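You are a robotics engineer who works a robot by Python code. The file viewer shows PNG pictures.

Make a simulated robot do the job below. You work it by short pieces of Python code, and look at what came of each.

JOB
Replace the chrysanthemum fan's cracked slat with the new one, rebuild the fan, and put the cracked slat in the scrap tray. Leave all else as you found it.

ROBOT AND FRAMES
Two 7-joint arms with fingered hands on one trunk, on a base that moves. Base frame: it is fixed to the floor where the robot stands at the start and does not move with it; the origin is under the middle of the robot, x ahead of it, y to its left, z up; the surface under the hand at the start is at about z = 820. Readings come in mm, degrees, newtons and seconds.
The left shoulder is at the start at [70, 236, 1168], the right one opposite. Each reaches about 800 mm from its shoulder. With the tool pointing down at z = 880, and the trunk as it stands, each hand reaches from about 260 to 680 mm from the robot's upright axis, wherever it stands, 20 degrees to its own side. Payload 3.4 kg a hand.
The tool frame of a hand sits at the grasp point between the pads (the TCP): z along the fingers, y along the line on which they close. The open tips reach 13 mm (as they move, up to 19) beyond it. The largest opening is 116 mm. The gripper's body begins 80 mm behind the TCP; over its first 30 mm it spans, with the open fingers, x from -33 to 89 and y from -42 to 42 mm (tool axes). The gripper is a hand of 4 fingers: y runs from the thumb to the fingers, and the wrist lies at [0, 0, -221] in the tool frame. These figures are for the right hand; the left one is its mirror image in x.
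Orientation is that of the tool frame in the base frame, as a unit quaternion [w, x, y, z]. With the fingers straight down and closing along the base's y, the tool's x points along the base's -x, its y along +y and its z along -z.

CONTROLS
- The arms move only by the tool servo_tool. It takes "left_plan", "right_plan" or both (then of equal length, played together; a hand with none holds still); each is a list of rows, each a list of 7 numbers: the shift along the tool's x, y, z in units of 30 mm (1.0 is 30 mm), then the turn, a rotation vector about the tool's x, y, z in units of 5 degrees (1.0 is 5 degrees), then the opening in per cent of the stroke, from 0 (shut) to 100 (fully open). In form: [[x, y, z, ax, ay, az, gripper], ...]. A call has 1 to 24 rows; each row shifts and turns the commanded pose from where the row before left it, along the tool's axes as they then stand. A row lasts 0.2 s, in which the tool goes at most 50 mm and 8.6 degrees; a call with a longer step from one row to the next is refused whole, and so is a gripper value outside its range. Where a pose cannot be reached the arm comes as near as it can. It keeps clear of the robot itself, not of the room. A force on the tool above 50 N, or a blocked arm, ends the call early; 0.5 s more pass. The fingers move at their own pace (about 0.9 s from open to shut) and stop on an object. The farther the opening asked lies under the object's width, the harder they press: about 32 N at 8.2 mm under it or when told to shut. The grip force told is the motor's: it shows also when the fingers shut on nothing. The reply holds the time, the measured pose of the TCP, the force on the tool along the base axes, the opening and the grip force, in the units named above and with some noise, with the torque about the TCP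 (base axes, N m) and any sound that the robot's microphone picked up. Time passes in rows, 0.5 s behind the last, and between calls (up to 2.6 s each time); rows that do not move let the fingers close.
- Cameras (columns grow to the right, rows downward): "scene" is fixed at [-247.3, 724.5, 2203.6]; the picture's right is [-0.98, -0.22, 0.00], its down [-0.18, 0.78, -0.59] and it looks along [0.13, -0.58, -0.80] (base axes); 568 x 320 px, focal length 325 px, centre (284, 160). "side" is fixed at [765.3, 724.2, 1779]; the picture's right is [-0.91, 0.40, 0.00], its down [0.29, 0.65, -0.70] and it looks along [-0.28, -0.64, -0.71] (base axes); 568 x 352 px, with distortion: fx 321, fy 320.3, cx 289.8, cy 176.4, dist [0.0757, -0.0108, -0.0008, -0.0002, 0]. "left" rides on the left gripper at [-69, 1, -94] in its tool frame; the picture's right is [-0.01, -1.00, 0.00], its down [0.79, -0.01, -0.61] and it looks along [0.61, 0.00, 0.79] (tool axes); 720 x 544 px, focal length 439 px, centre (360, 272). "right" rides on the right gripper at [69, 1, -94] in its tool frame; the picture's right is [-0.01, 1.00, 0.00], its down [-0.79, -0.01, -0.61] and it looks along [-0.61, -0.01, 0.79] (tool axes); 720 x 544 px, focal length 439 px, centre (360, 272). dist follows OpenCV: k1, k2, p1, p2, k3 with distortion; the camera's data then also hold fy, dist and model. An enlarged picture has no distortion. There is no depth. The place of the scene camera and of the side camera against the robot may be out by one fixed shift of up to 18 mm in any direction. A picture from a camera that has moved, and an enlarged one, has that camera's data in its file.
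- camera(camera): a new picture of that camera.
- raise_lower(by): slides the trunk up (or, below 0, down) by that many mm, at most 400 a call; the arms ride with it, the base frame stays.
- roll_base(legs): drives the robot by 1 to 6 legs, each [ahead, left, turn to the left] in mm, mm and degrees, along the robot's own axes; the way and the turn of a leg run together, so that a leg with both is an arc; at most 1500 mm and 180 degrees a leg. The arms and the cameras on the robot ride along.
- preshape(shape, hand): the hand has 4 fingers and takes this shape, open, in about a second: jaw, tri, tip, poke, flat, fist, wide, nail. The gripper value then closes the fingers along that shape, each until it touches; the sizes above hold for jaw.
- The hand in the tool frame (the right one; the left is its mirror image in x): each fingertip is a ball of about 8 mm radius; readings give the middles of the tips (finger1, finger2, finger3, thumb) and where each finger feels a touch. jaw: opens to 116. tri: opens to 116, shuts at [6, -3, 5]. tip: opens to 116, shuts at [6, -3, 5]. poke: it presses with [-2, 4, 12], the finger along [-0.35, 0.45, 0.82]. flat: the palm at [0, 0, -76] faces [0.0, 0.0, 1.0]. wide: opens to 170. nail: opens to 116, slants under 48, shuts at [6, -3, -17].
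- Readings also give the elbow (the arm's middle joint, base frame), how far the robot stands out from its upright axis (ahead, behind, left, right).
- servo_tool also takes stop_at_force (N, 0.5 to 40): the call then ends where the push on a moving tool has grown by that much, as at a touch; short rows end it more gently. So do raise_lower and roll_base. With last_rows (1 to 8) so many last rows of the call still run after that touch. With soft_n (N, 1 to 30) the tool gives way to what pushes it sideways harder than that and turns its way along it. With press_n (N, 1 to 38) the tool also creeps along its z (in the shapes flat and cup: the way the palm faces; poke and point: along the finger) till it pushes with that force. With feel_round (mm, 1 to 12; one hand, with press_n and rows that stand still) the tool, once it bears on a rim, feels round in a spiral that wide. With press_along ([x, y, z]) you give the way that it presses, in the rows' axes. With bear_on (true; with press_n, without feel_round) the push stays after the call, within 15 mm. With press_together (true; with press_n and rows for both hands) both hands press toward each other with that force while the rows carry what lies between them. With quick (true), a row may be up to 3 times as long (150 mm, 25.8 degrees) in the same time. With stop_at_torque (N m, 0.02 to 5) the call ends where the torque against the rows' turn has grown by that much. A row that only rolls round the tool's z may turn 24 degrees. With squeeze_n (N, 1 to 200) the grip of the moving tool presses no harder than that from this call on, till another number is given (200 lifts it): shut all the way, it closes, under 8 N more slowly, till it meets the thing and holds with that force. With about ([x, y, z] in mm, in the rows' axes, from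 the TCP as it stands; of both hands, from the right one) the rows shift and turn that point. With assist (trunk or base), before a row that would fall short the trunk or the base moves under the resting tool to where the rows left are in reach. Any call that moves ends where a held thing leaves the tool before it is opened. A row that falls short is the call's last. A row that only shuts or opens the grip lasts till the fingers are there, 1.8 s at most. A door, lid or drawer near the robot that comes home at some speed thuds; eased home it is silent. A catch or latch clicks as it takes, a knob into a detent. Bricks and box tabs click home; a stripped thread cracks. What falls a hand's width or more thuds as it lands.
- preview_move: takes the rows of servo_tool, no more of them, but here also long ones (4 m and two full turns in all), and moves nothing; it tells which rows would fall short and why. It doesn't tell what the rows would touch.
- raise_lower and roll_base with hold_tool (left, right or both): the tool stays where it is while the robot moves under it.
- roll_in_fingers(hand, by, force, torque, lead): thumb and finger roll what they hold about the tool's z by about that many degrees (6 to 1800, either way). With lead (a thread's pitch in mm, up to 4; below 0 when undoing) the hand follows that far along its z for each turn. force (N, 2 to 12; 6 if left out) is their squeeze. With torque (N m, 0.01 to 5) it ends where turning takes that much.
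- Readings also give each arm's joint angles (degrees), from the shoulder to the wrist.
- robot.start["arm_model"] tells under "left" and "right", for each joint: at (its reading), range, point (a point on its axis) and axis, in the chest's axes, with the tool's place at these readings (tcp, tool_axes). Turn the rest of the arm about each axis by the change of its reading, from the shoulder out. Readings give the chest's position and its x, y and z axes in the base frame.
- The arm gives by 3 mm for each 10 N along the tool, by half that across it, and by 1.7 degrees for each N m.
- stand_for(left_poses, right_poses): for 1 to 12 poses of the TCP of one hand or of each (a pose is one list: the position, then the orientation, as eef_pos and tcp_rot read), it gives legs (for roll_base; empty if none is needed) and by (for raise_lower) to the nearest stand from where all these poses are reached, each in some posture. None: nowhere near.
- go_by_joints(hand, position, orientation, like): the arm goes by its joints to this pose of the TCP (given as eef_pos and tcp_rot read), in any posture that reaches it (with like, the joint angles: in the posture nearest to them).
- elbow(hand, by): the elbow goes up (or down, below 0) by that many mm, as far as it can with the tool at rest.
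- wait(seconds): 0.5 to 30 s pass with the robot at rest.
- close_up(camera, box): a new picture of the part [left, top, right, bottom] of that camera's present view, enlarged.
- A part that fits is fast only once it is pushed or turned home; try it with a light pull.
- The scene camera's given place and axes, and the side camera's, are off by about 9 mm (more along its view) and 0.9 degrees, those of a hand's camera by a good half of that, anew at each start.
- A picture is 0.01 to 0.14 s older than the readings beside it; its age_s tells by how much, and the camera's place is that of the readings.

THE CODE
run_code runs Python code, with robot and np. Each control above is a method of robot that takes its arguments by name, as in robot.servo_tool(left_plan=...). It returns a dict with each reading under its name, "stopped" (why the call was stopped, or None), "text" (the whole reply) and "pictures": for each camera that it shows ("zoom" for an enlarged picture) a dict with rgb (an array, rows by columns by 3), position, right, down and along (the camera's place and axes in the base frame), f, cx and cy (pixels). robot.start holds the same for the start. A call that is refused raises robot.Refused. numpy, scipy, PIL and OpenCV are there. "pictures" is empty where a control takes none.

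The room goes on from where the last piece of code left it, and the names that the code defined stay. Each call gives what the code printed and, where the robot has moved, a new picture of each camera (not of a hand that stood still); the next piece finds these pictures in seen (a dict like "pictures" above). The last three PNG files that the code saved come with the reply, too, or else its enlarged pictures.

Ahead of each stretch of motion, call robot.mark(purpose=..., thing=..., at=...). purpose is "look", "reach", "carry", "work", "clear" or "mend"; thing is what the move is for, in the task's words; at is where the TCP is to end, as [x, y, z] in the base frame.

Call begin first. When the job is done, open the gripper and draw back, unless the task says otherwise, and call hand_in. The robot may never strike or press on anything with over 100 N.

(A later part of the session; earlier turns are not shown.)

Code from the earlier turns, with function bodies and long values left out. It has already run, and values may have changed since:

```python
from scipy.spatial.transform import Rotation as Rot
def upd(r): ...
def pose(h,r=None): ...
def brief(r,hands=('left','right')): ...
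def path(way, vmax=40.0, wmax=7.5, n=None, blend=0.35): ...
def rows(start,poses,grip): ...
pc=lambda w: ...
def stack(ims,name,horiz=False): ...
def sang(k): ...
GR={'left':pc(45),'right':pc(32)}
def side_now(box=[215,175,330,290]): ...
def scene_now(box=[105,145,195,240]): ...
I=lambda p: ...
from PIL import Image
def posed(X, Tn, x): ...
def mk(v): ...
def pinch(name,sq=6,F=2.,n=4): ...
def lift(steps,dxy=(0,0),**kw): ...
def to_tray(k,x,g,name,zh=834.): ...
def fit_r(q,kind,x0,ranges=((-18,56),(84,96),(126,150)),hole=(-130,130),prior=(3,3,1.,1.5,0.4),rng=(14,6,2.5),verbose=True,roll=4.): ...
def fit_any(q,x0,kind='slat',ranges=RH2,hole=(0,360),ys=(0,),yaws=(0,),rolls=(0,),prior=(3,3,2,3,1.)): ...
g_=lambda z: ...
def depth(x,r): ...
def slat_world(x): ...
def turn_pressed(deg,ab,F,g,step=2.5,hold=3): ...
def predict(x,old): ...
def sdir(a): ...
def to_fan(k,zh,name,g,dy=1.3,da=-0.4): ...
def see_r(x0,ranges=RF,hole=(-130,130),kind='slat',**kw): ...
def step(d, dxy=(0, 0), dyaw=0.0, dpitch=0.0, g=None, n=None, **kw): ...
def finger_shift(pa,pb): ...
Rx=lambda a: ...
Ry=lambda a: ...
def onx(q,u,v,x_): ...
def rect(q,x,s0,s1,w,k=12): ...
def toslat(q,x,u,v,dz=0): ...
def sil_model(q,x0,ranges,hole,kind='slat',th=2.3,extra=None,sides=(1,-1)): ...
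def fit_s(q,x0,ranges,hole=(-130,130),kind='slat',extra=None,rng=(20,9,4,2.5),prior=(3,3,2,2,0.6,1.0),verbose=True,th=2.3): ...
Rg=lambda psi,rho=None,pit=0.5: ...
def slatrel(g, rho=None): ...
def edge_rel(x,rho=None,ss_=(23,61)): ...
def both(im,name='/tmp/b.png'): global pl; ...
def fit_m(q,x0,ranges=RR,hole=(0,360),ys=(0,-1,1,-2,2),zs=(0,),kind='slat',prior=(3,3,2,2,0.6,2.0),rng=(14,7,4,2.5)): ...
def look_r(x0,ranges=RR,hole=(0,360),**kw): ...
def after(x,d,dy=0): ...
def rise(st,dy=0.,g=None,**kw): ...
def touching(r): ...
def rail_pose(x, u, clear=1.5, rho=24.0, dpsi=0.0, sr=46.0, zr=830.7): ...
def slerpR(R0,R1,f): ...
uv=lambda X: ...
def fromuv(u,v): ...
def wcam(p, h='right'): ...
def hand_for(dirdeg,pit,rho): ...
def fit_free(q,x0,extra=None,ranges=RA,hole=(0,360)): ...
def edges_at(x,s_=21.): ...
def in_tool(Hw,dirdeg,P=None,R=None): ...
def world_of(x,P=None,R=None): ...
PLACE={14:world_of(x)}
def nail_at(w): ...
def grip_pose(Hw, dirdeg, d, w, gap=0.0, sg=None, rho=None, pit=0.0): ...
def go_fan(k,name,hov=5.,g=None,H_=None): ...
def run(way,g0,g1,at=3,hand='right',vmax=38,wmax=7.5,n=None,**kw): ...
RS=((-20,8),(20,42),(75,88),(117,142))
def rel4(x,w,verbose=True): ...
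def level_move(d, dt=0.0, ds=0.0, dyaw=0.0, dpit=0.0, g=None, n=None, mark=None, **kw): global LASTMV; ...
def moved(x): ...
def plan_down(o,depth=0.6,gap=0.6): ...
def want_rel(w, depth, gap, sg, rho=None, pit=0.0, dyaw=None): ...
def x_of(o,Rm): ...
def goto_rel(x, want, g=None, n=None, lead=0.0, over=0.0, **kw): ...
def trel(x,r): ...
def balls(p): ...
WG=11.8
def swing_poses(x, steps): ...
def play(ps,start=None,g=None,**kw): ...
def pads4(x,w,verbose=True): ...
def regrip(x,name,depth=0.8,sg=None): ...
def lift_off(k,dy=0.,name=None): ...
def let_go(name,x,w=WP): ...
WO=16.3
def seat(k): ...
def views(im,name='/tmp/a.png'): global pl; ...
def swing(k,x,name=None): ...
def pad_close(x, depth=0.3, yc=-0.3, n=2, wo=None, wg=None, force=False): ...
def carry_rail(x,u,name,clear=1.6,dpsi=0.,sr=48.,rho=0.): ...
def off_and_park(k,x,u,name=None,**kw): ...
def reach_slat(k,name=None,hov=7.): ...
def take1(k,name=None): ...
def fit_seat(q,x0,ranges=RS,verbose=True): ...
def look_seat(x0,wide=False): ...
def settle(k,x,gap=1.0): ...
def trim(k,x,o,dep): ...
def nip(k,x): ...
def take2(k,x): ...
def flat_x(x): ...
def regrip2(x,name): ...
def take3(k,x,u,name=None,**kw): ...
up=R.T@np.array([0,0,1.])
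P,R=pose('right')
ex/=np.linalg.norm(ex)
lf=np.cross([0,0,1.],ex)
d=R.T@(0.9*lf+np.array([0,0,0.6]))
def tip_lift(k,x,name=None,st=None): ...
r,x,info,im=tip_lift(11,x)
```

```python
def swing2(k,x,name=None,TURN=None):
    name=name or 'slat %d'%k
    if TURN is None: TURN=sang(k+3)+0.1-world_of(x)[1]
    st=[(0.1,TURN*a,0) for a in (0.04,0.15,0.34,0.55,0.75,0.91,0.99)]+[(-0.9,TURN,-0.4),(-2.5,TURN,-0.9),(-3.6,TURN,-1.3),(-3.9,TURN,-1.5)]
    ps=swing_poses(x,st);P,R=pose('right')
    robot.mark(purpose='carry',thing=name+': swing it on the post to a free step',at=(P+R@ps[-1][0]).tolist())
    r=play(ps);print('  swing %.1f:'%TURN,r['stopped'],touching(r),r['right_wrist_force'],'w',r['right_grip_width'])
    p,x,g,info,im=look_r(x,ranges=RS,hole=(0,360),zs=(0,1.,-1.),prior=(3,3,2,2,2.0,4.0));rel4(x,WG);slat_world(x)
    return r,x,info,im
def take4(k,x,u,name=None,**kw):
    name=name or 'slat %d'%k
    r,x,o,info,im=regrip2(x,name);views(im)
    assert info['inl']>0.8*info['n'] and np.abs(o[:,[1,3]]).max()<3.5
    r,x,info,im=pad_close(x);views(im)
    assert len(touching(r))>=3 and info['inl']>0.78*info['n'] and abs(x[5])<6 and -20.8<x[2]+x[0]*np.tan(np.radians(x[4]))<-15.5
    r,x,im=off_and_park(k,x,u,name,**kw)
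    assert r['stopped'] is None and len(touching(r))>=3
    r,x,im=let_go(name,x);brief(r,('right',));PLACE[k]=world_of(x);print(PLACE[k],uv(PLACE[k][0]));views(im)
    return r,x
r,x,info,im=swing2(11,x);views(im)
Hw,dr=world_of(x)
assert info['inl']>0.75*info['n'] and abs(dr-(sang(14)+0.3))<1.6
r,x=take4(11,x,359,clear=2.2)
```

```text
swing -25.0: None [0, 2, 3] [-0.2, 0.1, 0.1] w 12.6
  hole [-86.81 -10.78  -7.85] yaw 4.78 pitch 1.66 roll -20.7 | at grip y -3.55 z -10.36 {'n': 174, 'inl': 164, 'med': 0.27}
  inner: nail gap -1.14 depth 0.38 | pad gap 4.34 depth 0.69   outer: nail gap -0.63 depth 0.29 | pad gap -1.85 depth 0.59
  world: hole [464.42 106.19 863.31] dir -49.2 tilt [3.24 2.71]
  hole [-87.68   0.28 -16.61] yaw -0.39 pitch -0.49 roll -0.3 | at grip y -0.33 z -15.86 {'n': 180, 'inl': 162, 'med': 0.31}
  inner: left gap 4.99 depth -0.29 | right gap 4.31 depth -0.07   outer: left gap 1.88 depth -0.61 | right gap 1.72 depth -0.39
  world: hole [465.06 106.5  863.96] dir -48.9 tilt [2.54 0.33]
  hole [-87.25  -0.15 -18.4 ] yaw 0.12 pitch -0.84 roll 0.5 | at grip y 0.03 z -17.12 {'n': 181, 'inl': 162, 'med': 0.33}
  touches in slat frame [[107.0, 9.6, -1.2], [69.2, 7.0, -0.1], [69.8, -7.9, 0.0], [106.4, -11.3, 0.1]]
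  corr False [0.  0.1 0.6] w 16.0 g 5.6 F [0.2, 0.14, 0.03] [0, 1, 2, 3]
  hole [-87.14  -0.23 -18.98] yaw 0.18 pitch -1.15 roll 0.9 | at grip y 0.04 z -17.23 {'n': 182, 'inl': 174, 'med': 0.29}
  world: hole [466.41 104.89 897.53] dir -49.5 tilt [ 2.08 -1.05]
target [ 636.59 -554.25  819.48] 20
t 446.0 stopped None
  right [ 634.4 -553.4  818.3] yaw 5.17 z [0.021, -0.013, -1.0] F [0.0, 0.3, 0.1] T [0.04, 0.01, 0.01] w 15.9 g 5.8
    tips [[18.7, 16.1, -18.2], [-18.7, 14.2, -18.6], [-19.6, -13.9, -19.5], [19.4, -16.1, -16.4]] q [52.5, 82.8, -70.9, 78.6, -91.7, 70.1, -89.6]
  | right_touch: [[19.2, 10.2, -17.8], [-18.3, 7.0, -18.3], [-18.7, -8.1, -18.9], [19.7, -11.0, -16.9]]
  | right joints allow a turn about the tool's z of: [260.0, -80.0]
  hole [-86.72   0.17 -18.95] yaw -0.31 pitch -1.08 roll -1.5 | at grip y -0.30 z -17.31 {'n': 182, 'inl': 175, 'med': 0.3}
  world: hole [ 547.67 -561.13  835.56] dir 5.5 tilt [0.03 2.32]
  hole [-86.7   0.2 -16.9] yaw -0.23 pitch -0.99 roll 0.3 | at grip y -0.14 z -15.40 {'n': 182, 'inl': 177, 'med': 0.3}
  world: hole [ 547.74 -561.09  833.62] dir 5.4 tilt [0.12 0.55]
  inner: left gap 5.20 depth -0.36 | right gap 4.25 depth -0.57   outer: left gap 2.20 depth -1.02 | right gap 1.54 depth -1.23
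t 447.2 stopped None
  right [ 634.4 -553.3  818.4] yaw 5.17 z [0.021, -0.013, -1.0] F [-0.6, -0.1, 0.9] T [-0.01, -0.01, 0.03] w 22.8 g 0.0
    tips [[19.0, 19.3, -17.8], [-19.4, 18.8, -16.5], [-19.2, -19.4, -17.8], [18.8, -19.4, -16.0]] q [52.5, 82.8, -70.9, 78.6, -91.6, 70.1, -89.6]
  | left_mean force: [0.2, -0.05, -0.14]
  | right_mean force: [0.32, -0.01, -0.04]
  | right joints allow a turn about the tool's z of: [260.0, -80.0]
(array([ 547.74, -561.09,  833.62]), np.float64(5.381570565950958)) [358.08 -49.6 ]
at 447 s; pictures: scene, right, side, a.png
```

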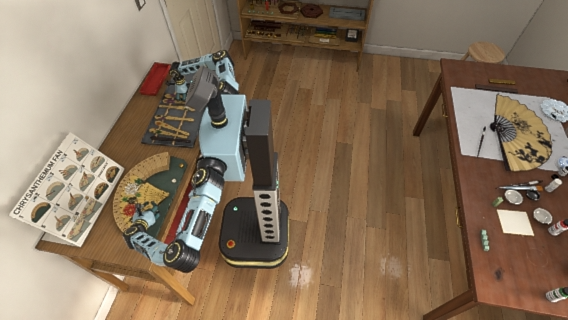

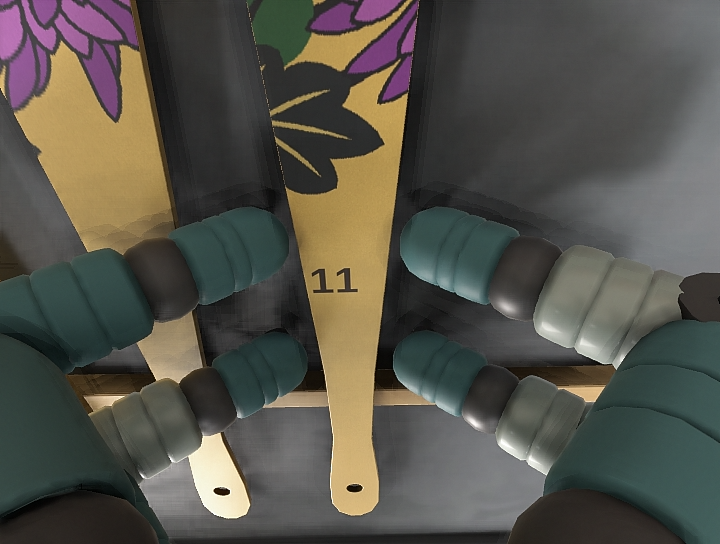

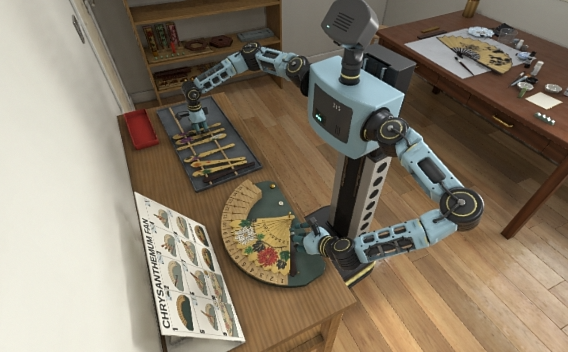

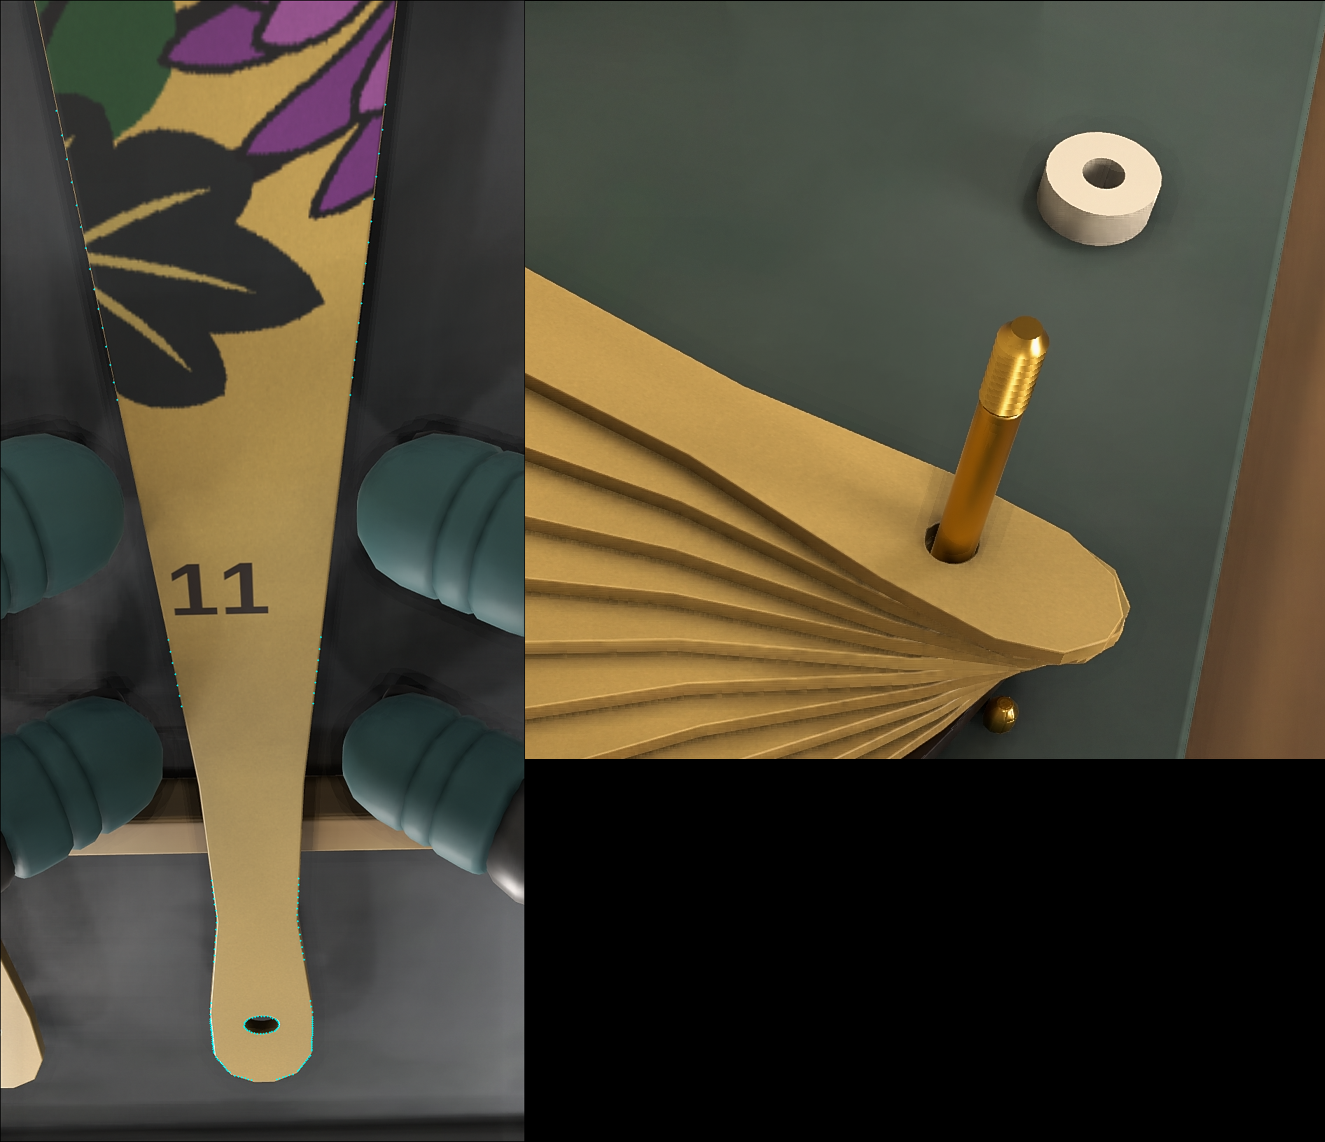

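```python
WO2=17.6
def reach2(k,name=None,hov=7.):
    name=name or 'slat %d'%k
    P,R=pose('right');Hw,dr=seat(k);Pn,Rn=grip_pose(Hw,dr-0.4,0.4,WO,gap=1.2,pit=0.2);d=Pn[:2]-P[:2];L=np.linalg.norm(d);d/=L
    way=[(P+[0,0,24],R),(np.r_[P[:2]+(L-260)*d,888],slerpR(R,Rn,0.55)),(np.r_[Pn[:2]-30*d,886],slerpR(R,Rn,0.98)),(Pn+[0,0,hov+14],Rn),(Pn+[0,0,hov+2],Rn)]
    robot.mark(purpose='reach',thing=name,at=Pn.tolist())
    w=[pose('right')]+way;ps=path(w,40,7.5)+[(Pn+[0,0,hov],Rn)];print(len(ps))
    r=upd(robot.servo_tool(right_plan=rows(w[0],ps,GR['right']),squeeze_n=2.5));assert r['stopped'] is None,r['stopped']
    p,x,g,info,im=look_seat(in_tool(Hw,dr-0.4),wide=True);slat_world(x);rel4(x,WO)
    return r,p,x,info,im
def settle2(k,x,gap=1.7,dep=0.55):
    GR['right']=pc(WO2);want=want_rel(WO,dep,gap,float(np.clip(-x[0]-1.0,86,90)),pit=0.3)
    r=goto_rel(x,want,n=5 if rel4(x,WO,False)[:,1].mean()<-6 else 4)
    p,x,g,info,im=look_seat(x_of(*want));o=rel4(x,WO);print('  w',r['right_grip_width'],r['right_wrist_force'],touching(r))
    return r,p,x,info,im,o
r,p,x,info,im=reach2(10);views(im);print(touching(r),r['right_wrist_force'])
```

```text
20
  hole [-87.58  -6.2   -0.84] yaw 4.09 pitch 1.46 roll -18.9 | at grip y 0.05 z -3.08 {'n': 178, 'inl': 171, 'med': 0.25}
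  world: hole [463.27 106.44 859.42] dir -15.3 tilt [0.19 0.56]
  inner: nail gap 2.19 depth -8.22 | pad gap 5.20 depth -7.28   outer: nail gap 2.22 depth -8.19 | pad gap -0.53 depth -7.24
[] [-1.0, 0.4, 0.7]
at 452 s; pictures: scene, right, side, a.png
```

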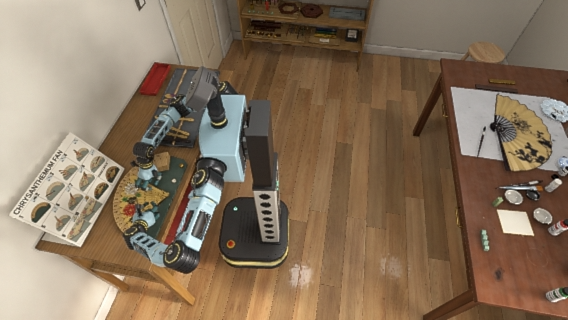

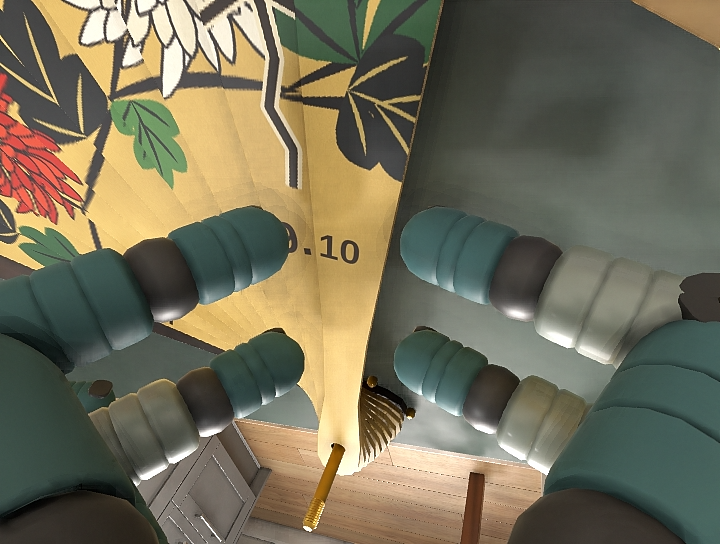

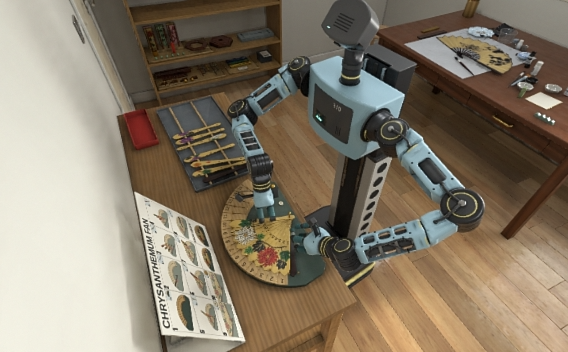

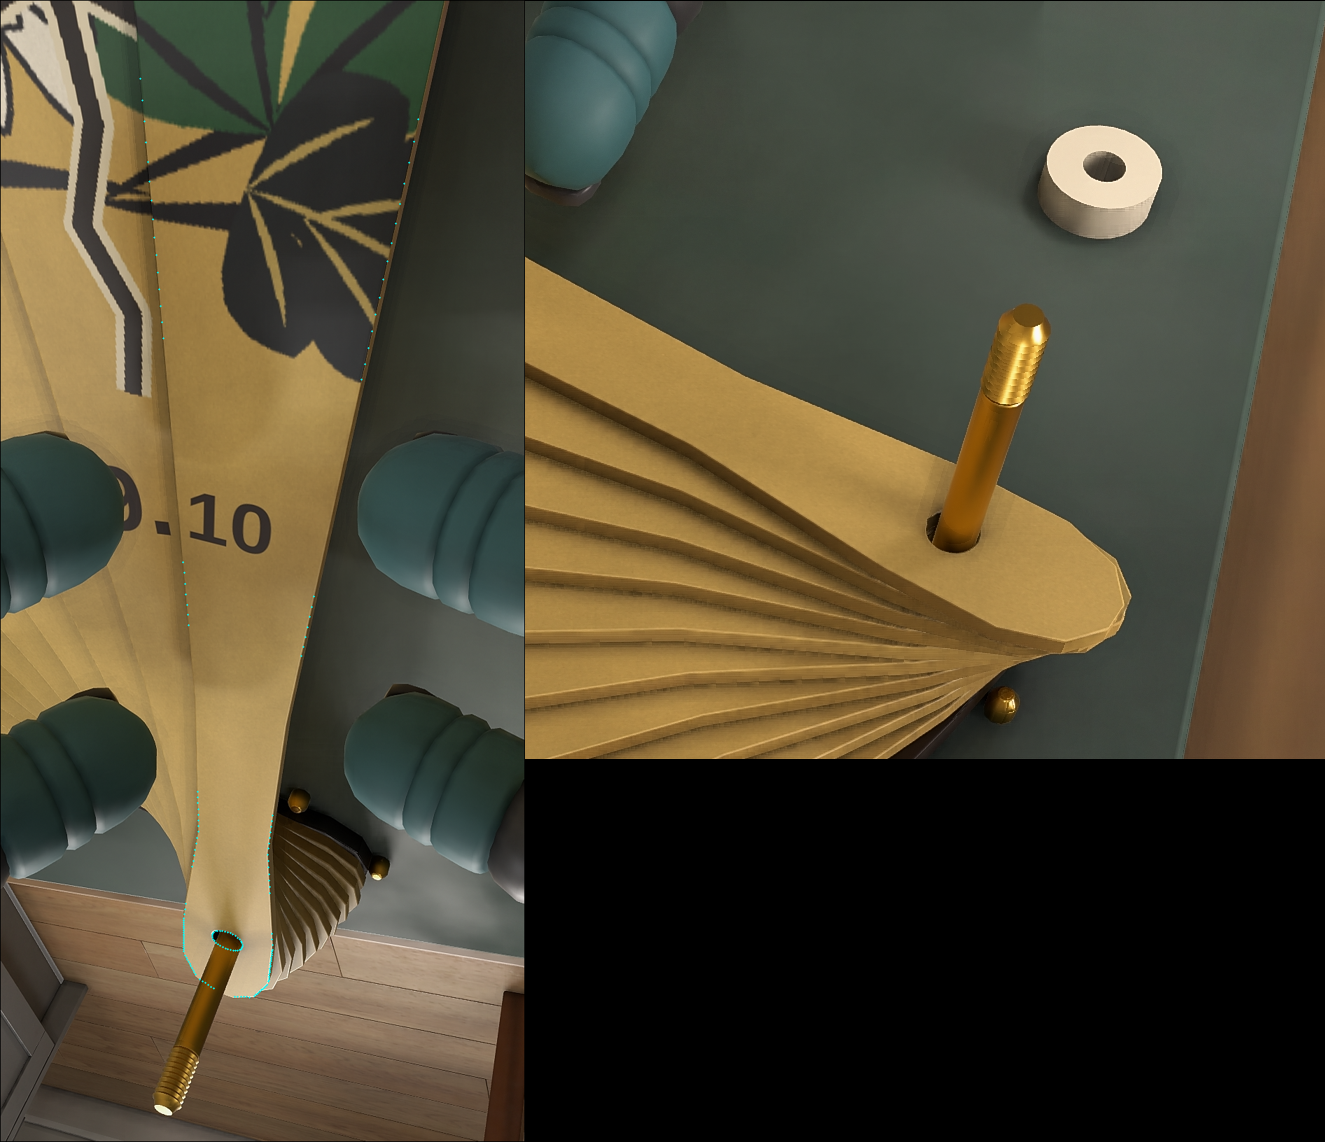

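```python
r,p,x,info,im,o=settle2(10,x);views(im)
if info['inl']>0.8*info['n'] and 0.1<o[:,1].mean()<1.0 and 1.1<o[:,0].mean()<2.4:
    r,x,o,im=nip(10,x);views(im);print(r['stopped'])
```

```text
move: down 8.67 side [-0.39  0.56 -0.19] turn [-0.46  0.35 -0.07]
  hole [-88.47 -10.32  -8.24] yaw 4.29 pitch 0.96 roll -18.4 | at grip y -3.71 z -9.73 {'n': 177, 'inl': 170, 'med': 0.25}
  inner: nail gap 0.72 depth -0.45 | pad gap 6.52 depth 0.20   outer: nail gap 0.77 depth -0.74 | pad gap 0.78 depth -0.09
  w 17.5 [0.8, 0.0, 0.3] []
at 454 s; pictures: scene, right, side, a.png
```

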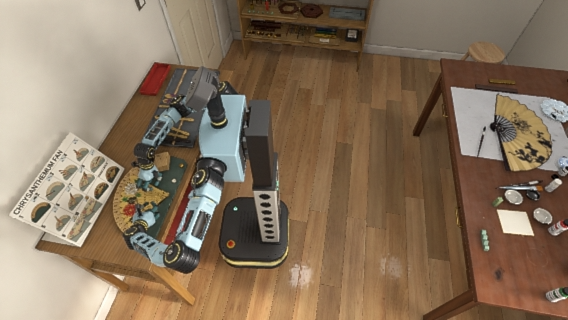

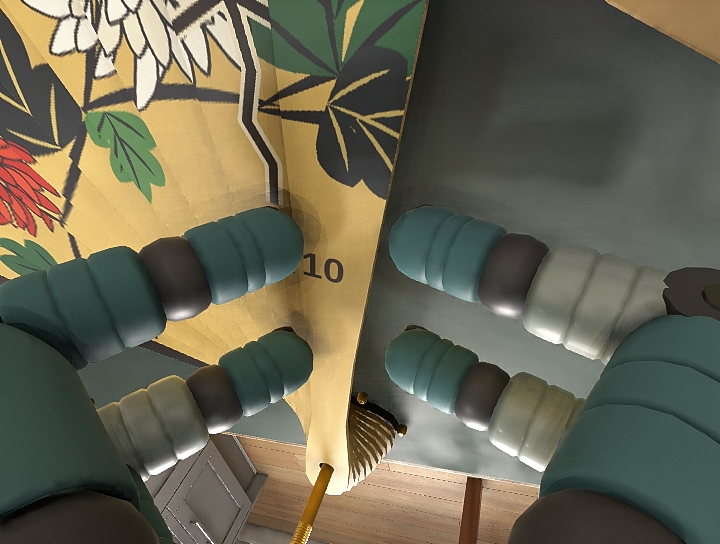

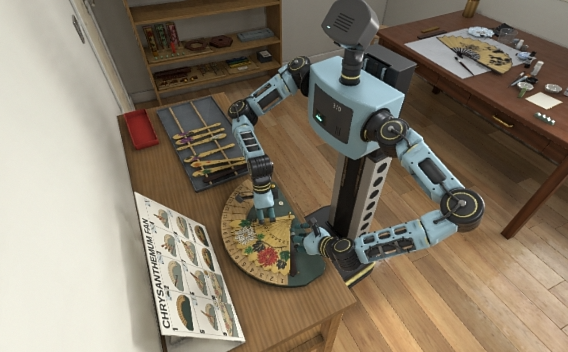

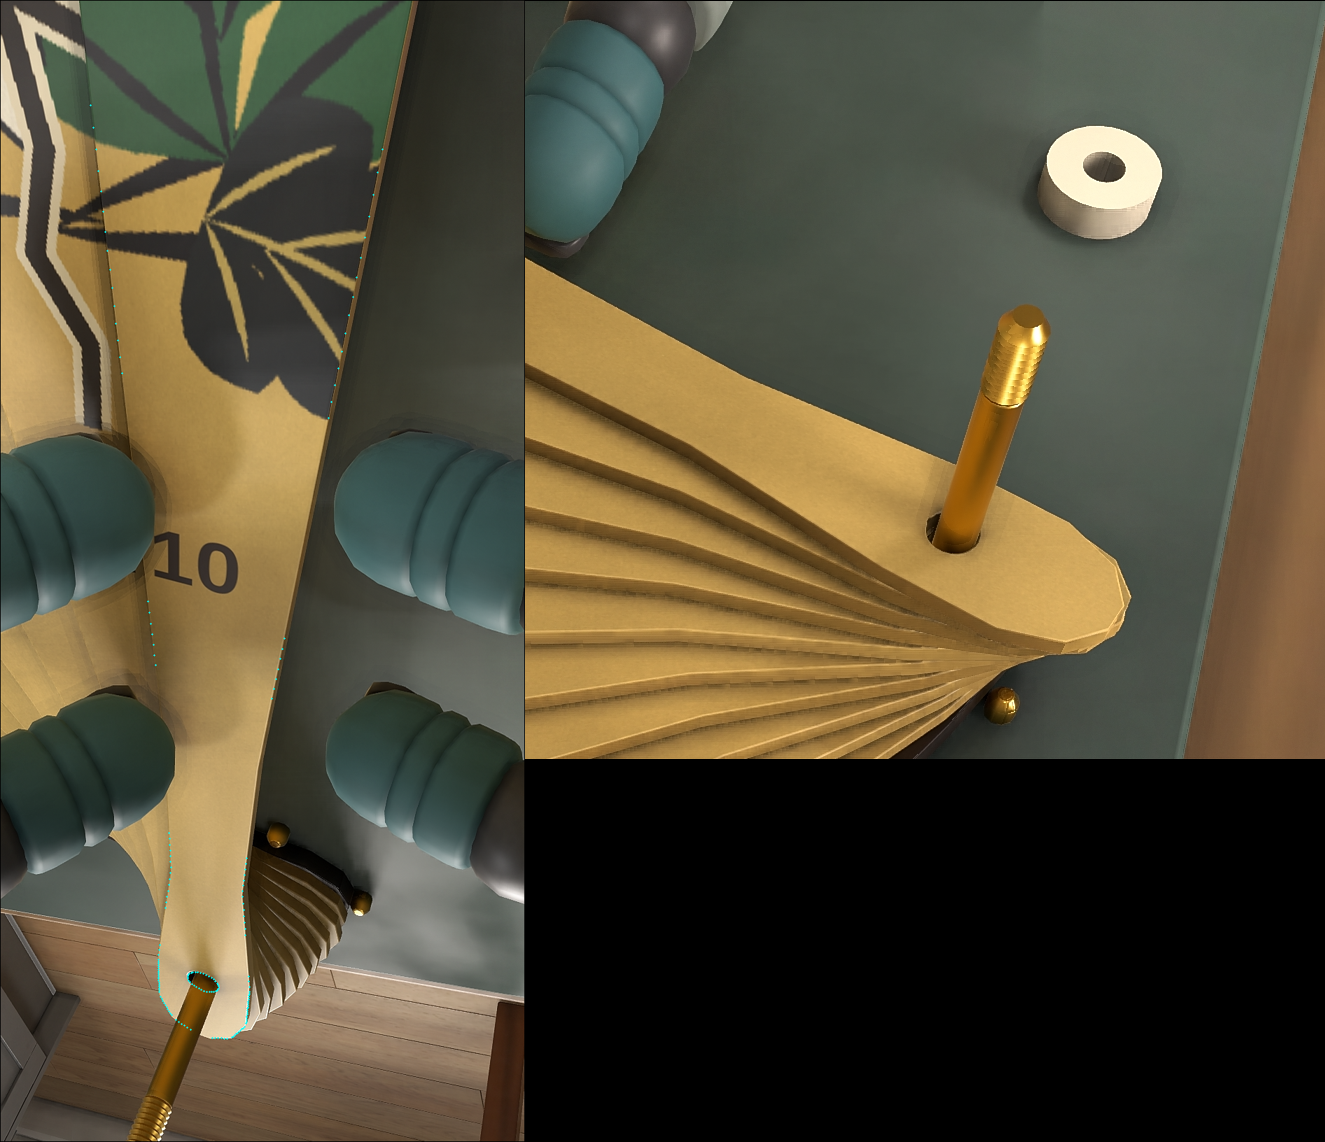

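```python
r=level_move(1.15,dt=-1.1,n=1)
p,x,g,info,im=look_seat(moved(x));o=rel4(x,WO);print(touching(r),r['right_wrist_force'])
if info['inl']>0.8*info['n'] and 0.1<o[:,1].mean()<1.0 and 1.1<o[:,0].mean()<2.4:
    r,x,o,im=nip(10,x);print(r['stopped'])
views(im)
```

```text
hole [-88.86  -9.6  -10.84] yaw 4.30 pitch 0.79 roll -18.4 | at grip y -2.94 z -12.06 {'n': 177, 'inl': 171, 'med': 0.25}
  inner: nail gap 2.18 depth 1.57 | pad gap 5.02 depth 2.21   outer: nail gap 2.20 depth 1.17 | pad gap -0.69 depth 1.81
[2] [0.4, -0.1, 0.5]
at 455 s; pictures: scene, side, a.png
```

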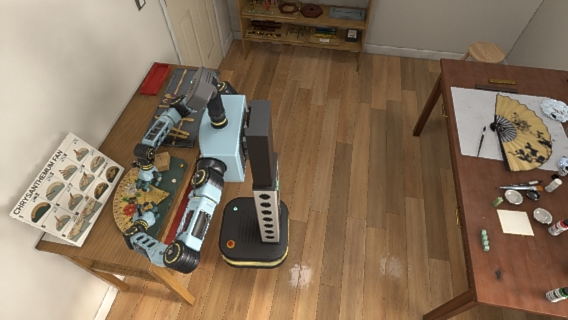

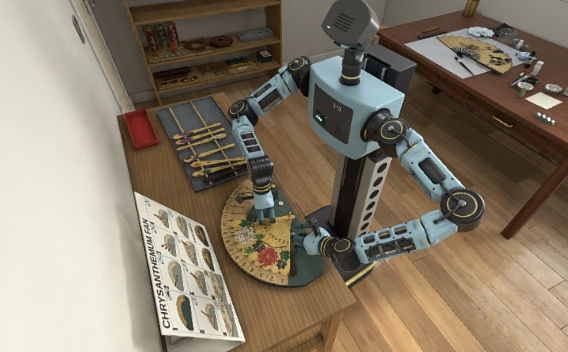

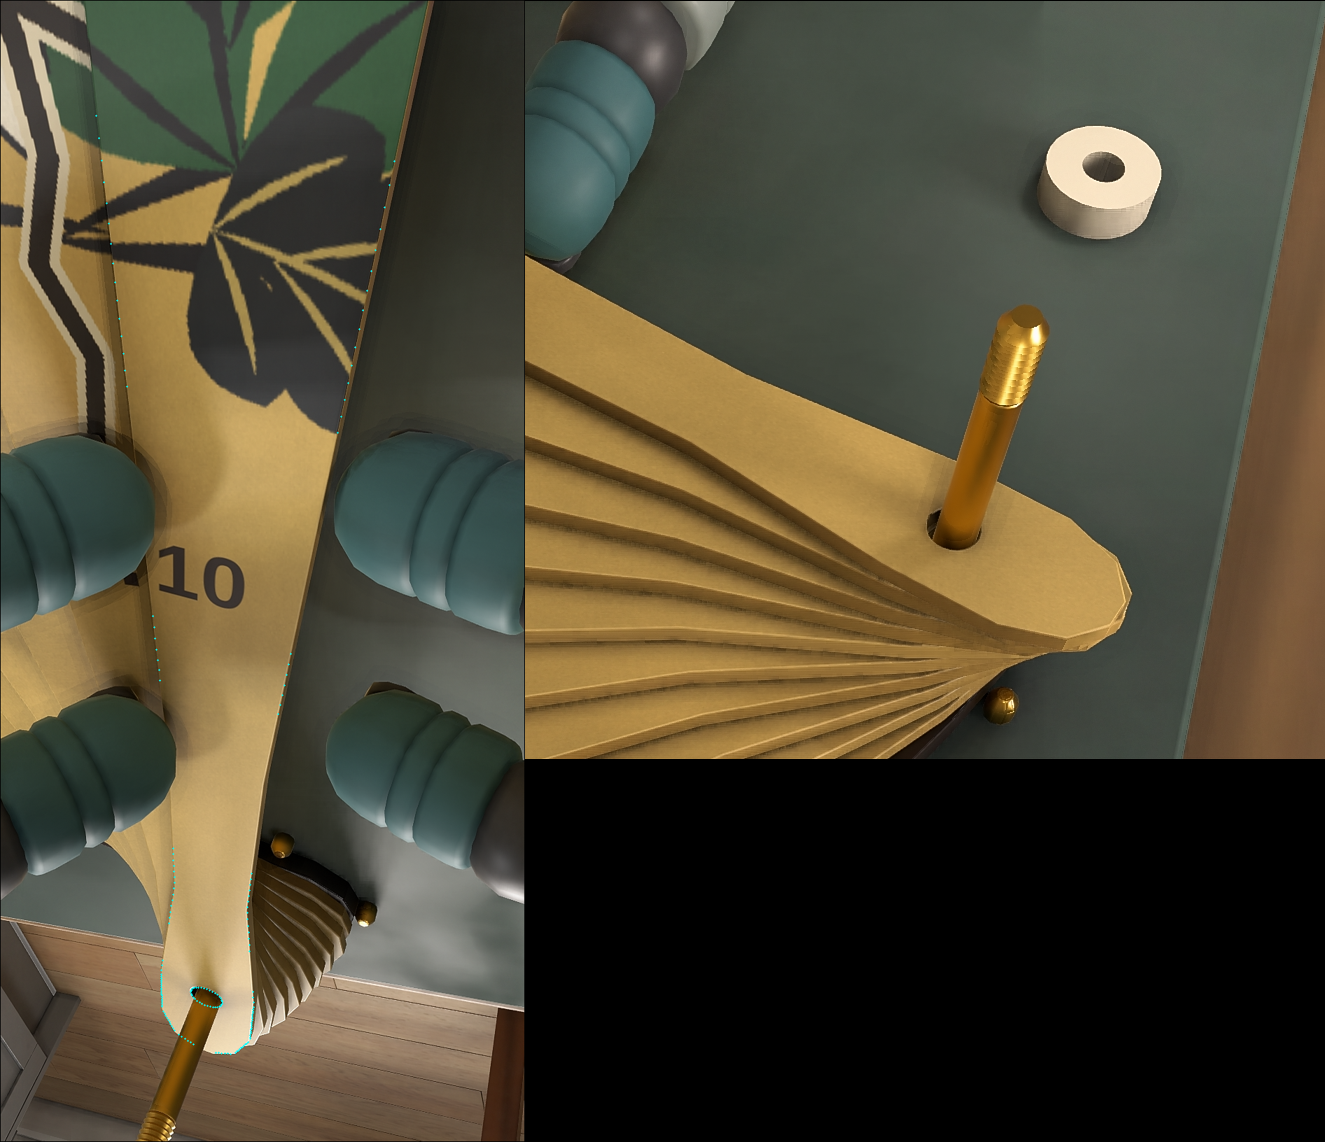

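```python
def nip2(k,x,up_=0.,rt=0.):
    P,R=pose('right');ex=np.array([R[0,0],R[1,0],0]);ex/=np.linalg.norm(ex);lf=np.cross([0,0,1.],ex);d=R.T@(-rt*lf+np.array([0,0,up_]))
    r=play([(d,np.eye(3))]*4,g=pc(WG))
    p,x,g,info,im=look_seat(x-np.r_[d*0.6,0,0,0]+[0,0.2,-0.3,-0.1,-0.1,-0.2]);o=rel4(x,WG);trel(x,r)
    print('  ',r['stopped'],'w',r['right_grip_width'],'g',r['right_grasp_force'],'F',r.get('right_mean force'),r['right_fingertips'])
    return r,x,o,im
r,x,o,im=nip2(10,x,0.9,0.);views(im)
```

```text
hole [-88.56  -9.38 -10.98] yaw 3.89 pitch 0.85 roll -23.3 | at grip y -3.37 z -12.29 {'n': 177, 'inl': 173, 'med': 0.29}
  inner: nail gap 0.03 depth 1.93 | pad gap 2.94 depth 3.38   outer: nail gap -0.22 depth 1.43 | pad gap -2.49 depth 2.87
  touches in slat frame [[109.2, 10.5, 0.2], None, [68.5, -7.9, -1.3], [106.5, -9.3, -0.9]]
   None w 14.7 g 2.2 F [-0.23, -0.2, 0.59] [[18.3, 15.3, -18.2], [-19.2, 12.4, -18.2], [-18.8, -15.2, -17.8], [18.7, -13.4, -18.2]]
at 456 s; pictures: scene, right, side, a.png
```

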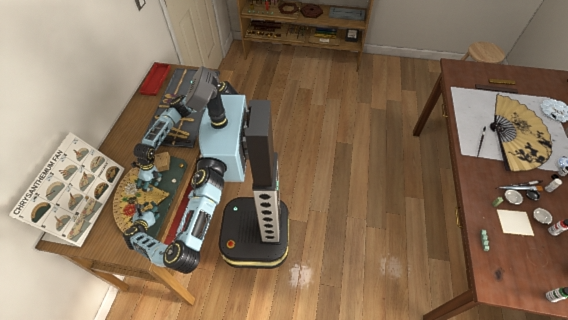

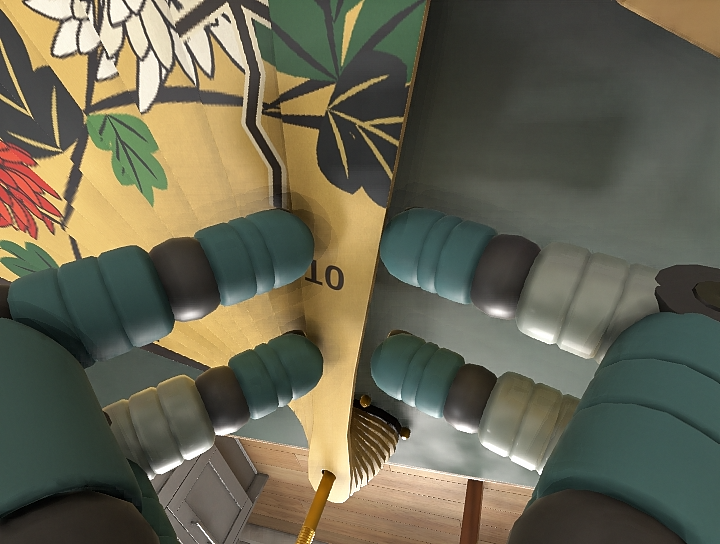

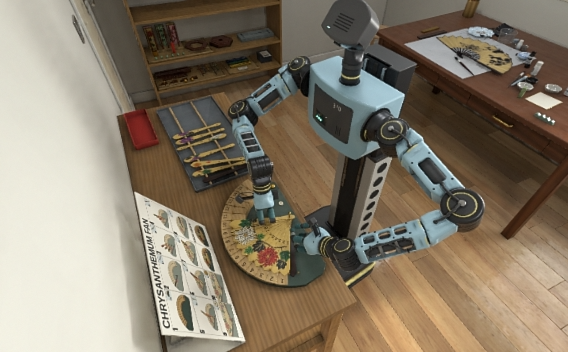

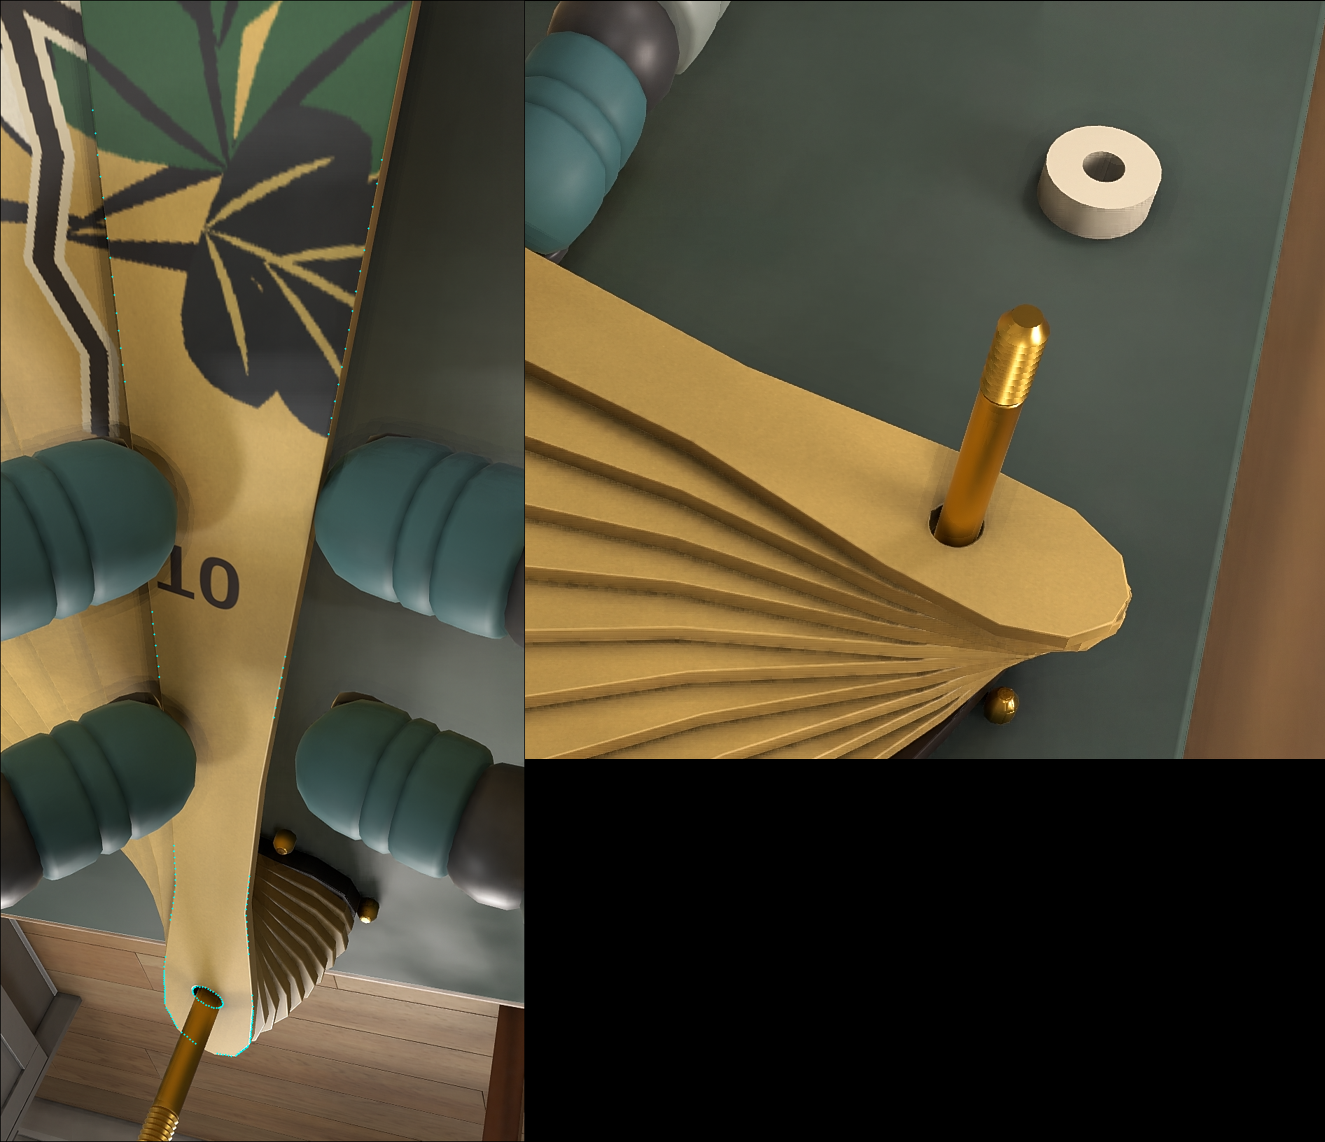

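```python
r,x,info,im=tip_lift(10,x,st=[(0.4,0.,0.2),(1.2,0.,0.5),(2.5,0.,0.9),(4.2,0.,1.3),(5.7,0.,1.5),(6.5,0.,1.5)]);views(im)
P,R=pose('right');Rm=R@Rot.from_euler('ZYX',x[3:6],degrees=True).as_matrix();pit=np.degrees(np.arcsin(Rm[2,0]))
if r['stopped'] is None and pit>5.5 and len(touching(r))>=2 and info['inl']>0.8*info['n']:
    r,x,info,im=swing2(10,x);views(im)
```

```text
lift: stopped in row 6 (right hand): the held thing left the tool; the commanded pose is now the measured one [] [-0.6, 0.2, 0.2] w 11.3 g 0.0
  hole [-88.28  -9.05 -11.46] yaw 3.04 pitch -0.04 roll -37.7 | at grip y -4.37 z -11.40 {'n': 177, 'inl': 168, 'med': 0.26}
  inner: nail gap -0.65 depth -0.08 | pad gap 2.53 depth 7.84   outer: nail gap -1.92 depth -1.33 | pad gap -1.89 depth 6.58
  world: hole [463.79 106.66 862.59] dir -14.0 tilt [ 2.77 19.82]
  touches in slat frame []
at 457 s; pictures: scene, right, side, a.png
```

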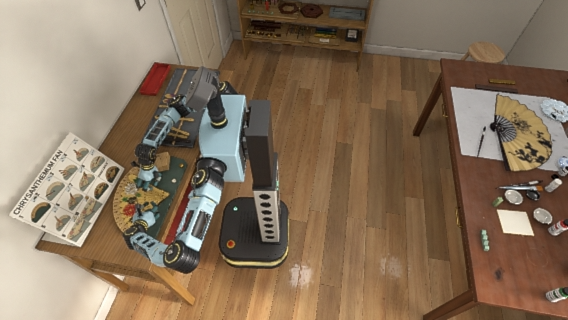

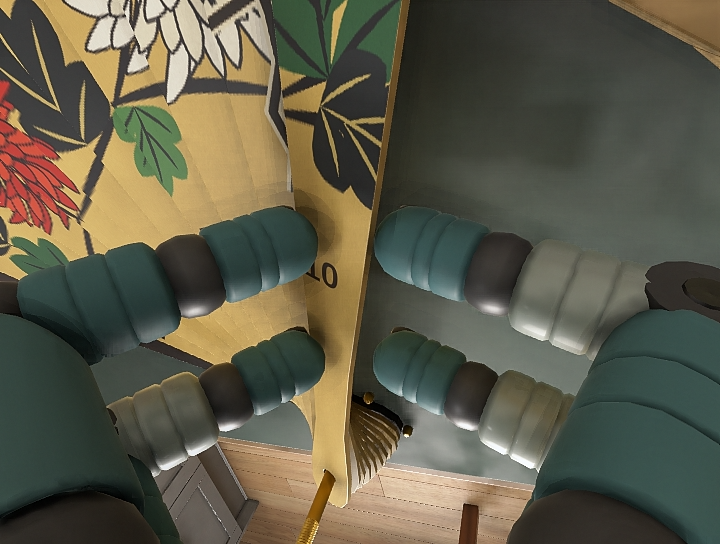

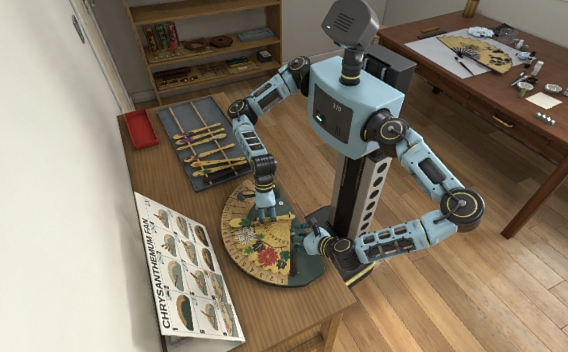

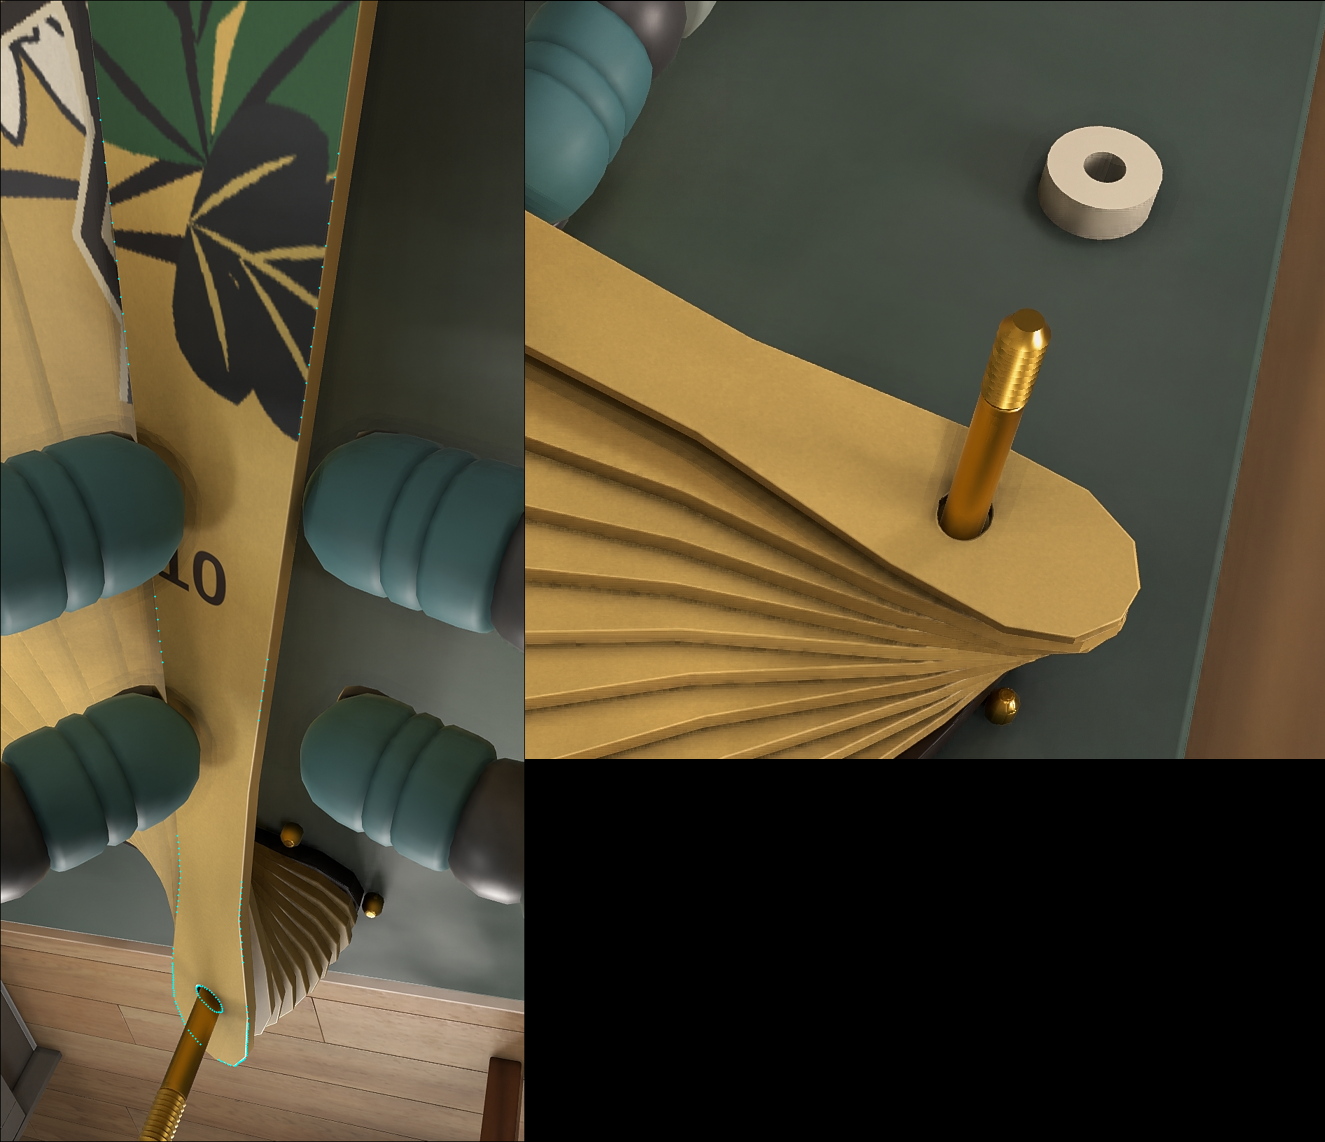

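```python
Sn=side_now();Cn=scene_now()
a=I(Sn);b=I(Cn);stack([a,b],'/tmp/a.png',True);print(a.size,b.size)
z=robot.close_up(camera='side',box=[218,195,268,226])['pictures']['zoom'];I(z).resize((1136,704),Image.BICUBIC).save('/tmp/b.png')
```

```text
(689, 684) (597, 571)
at 457 s; pictures: a.png, b.png
```

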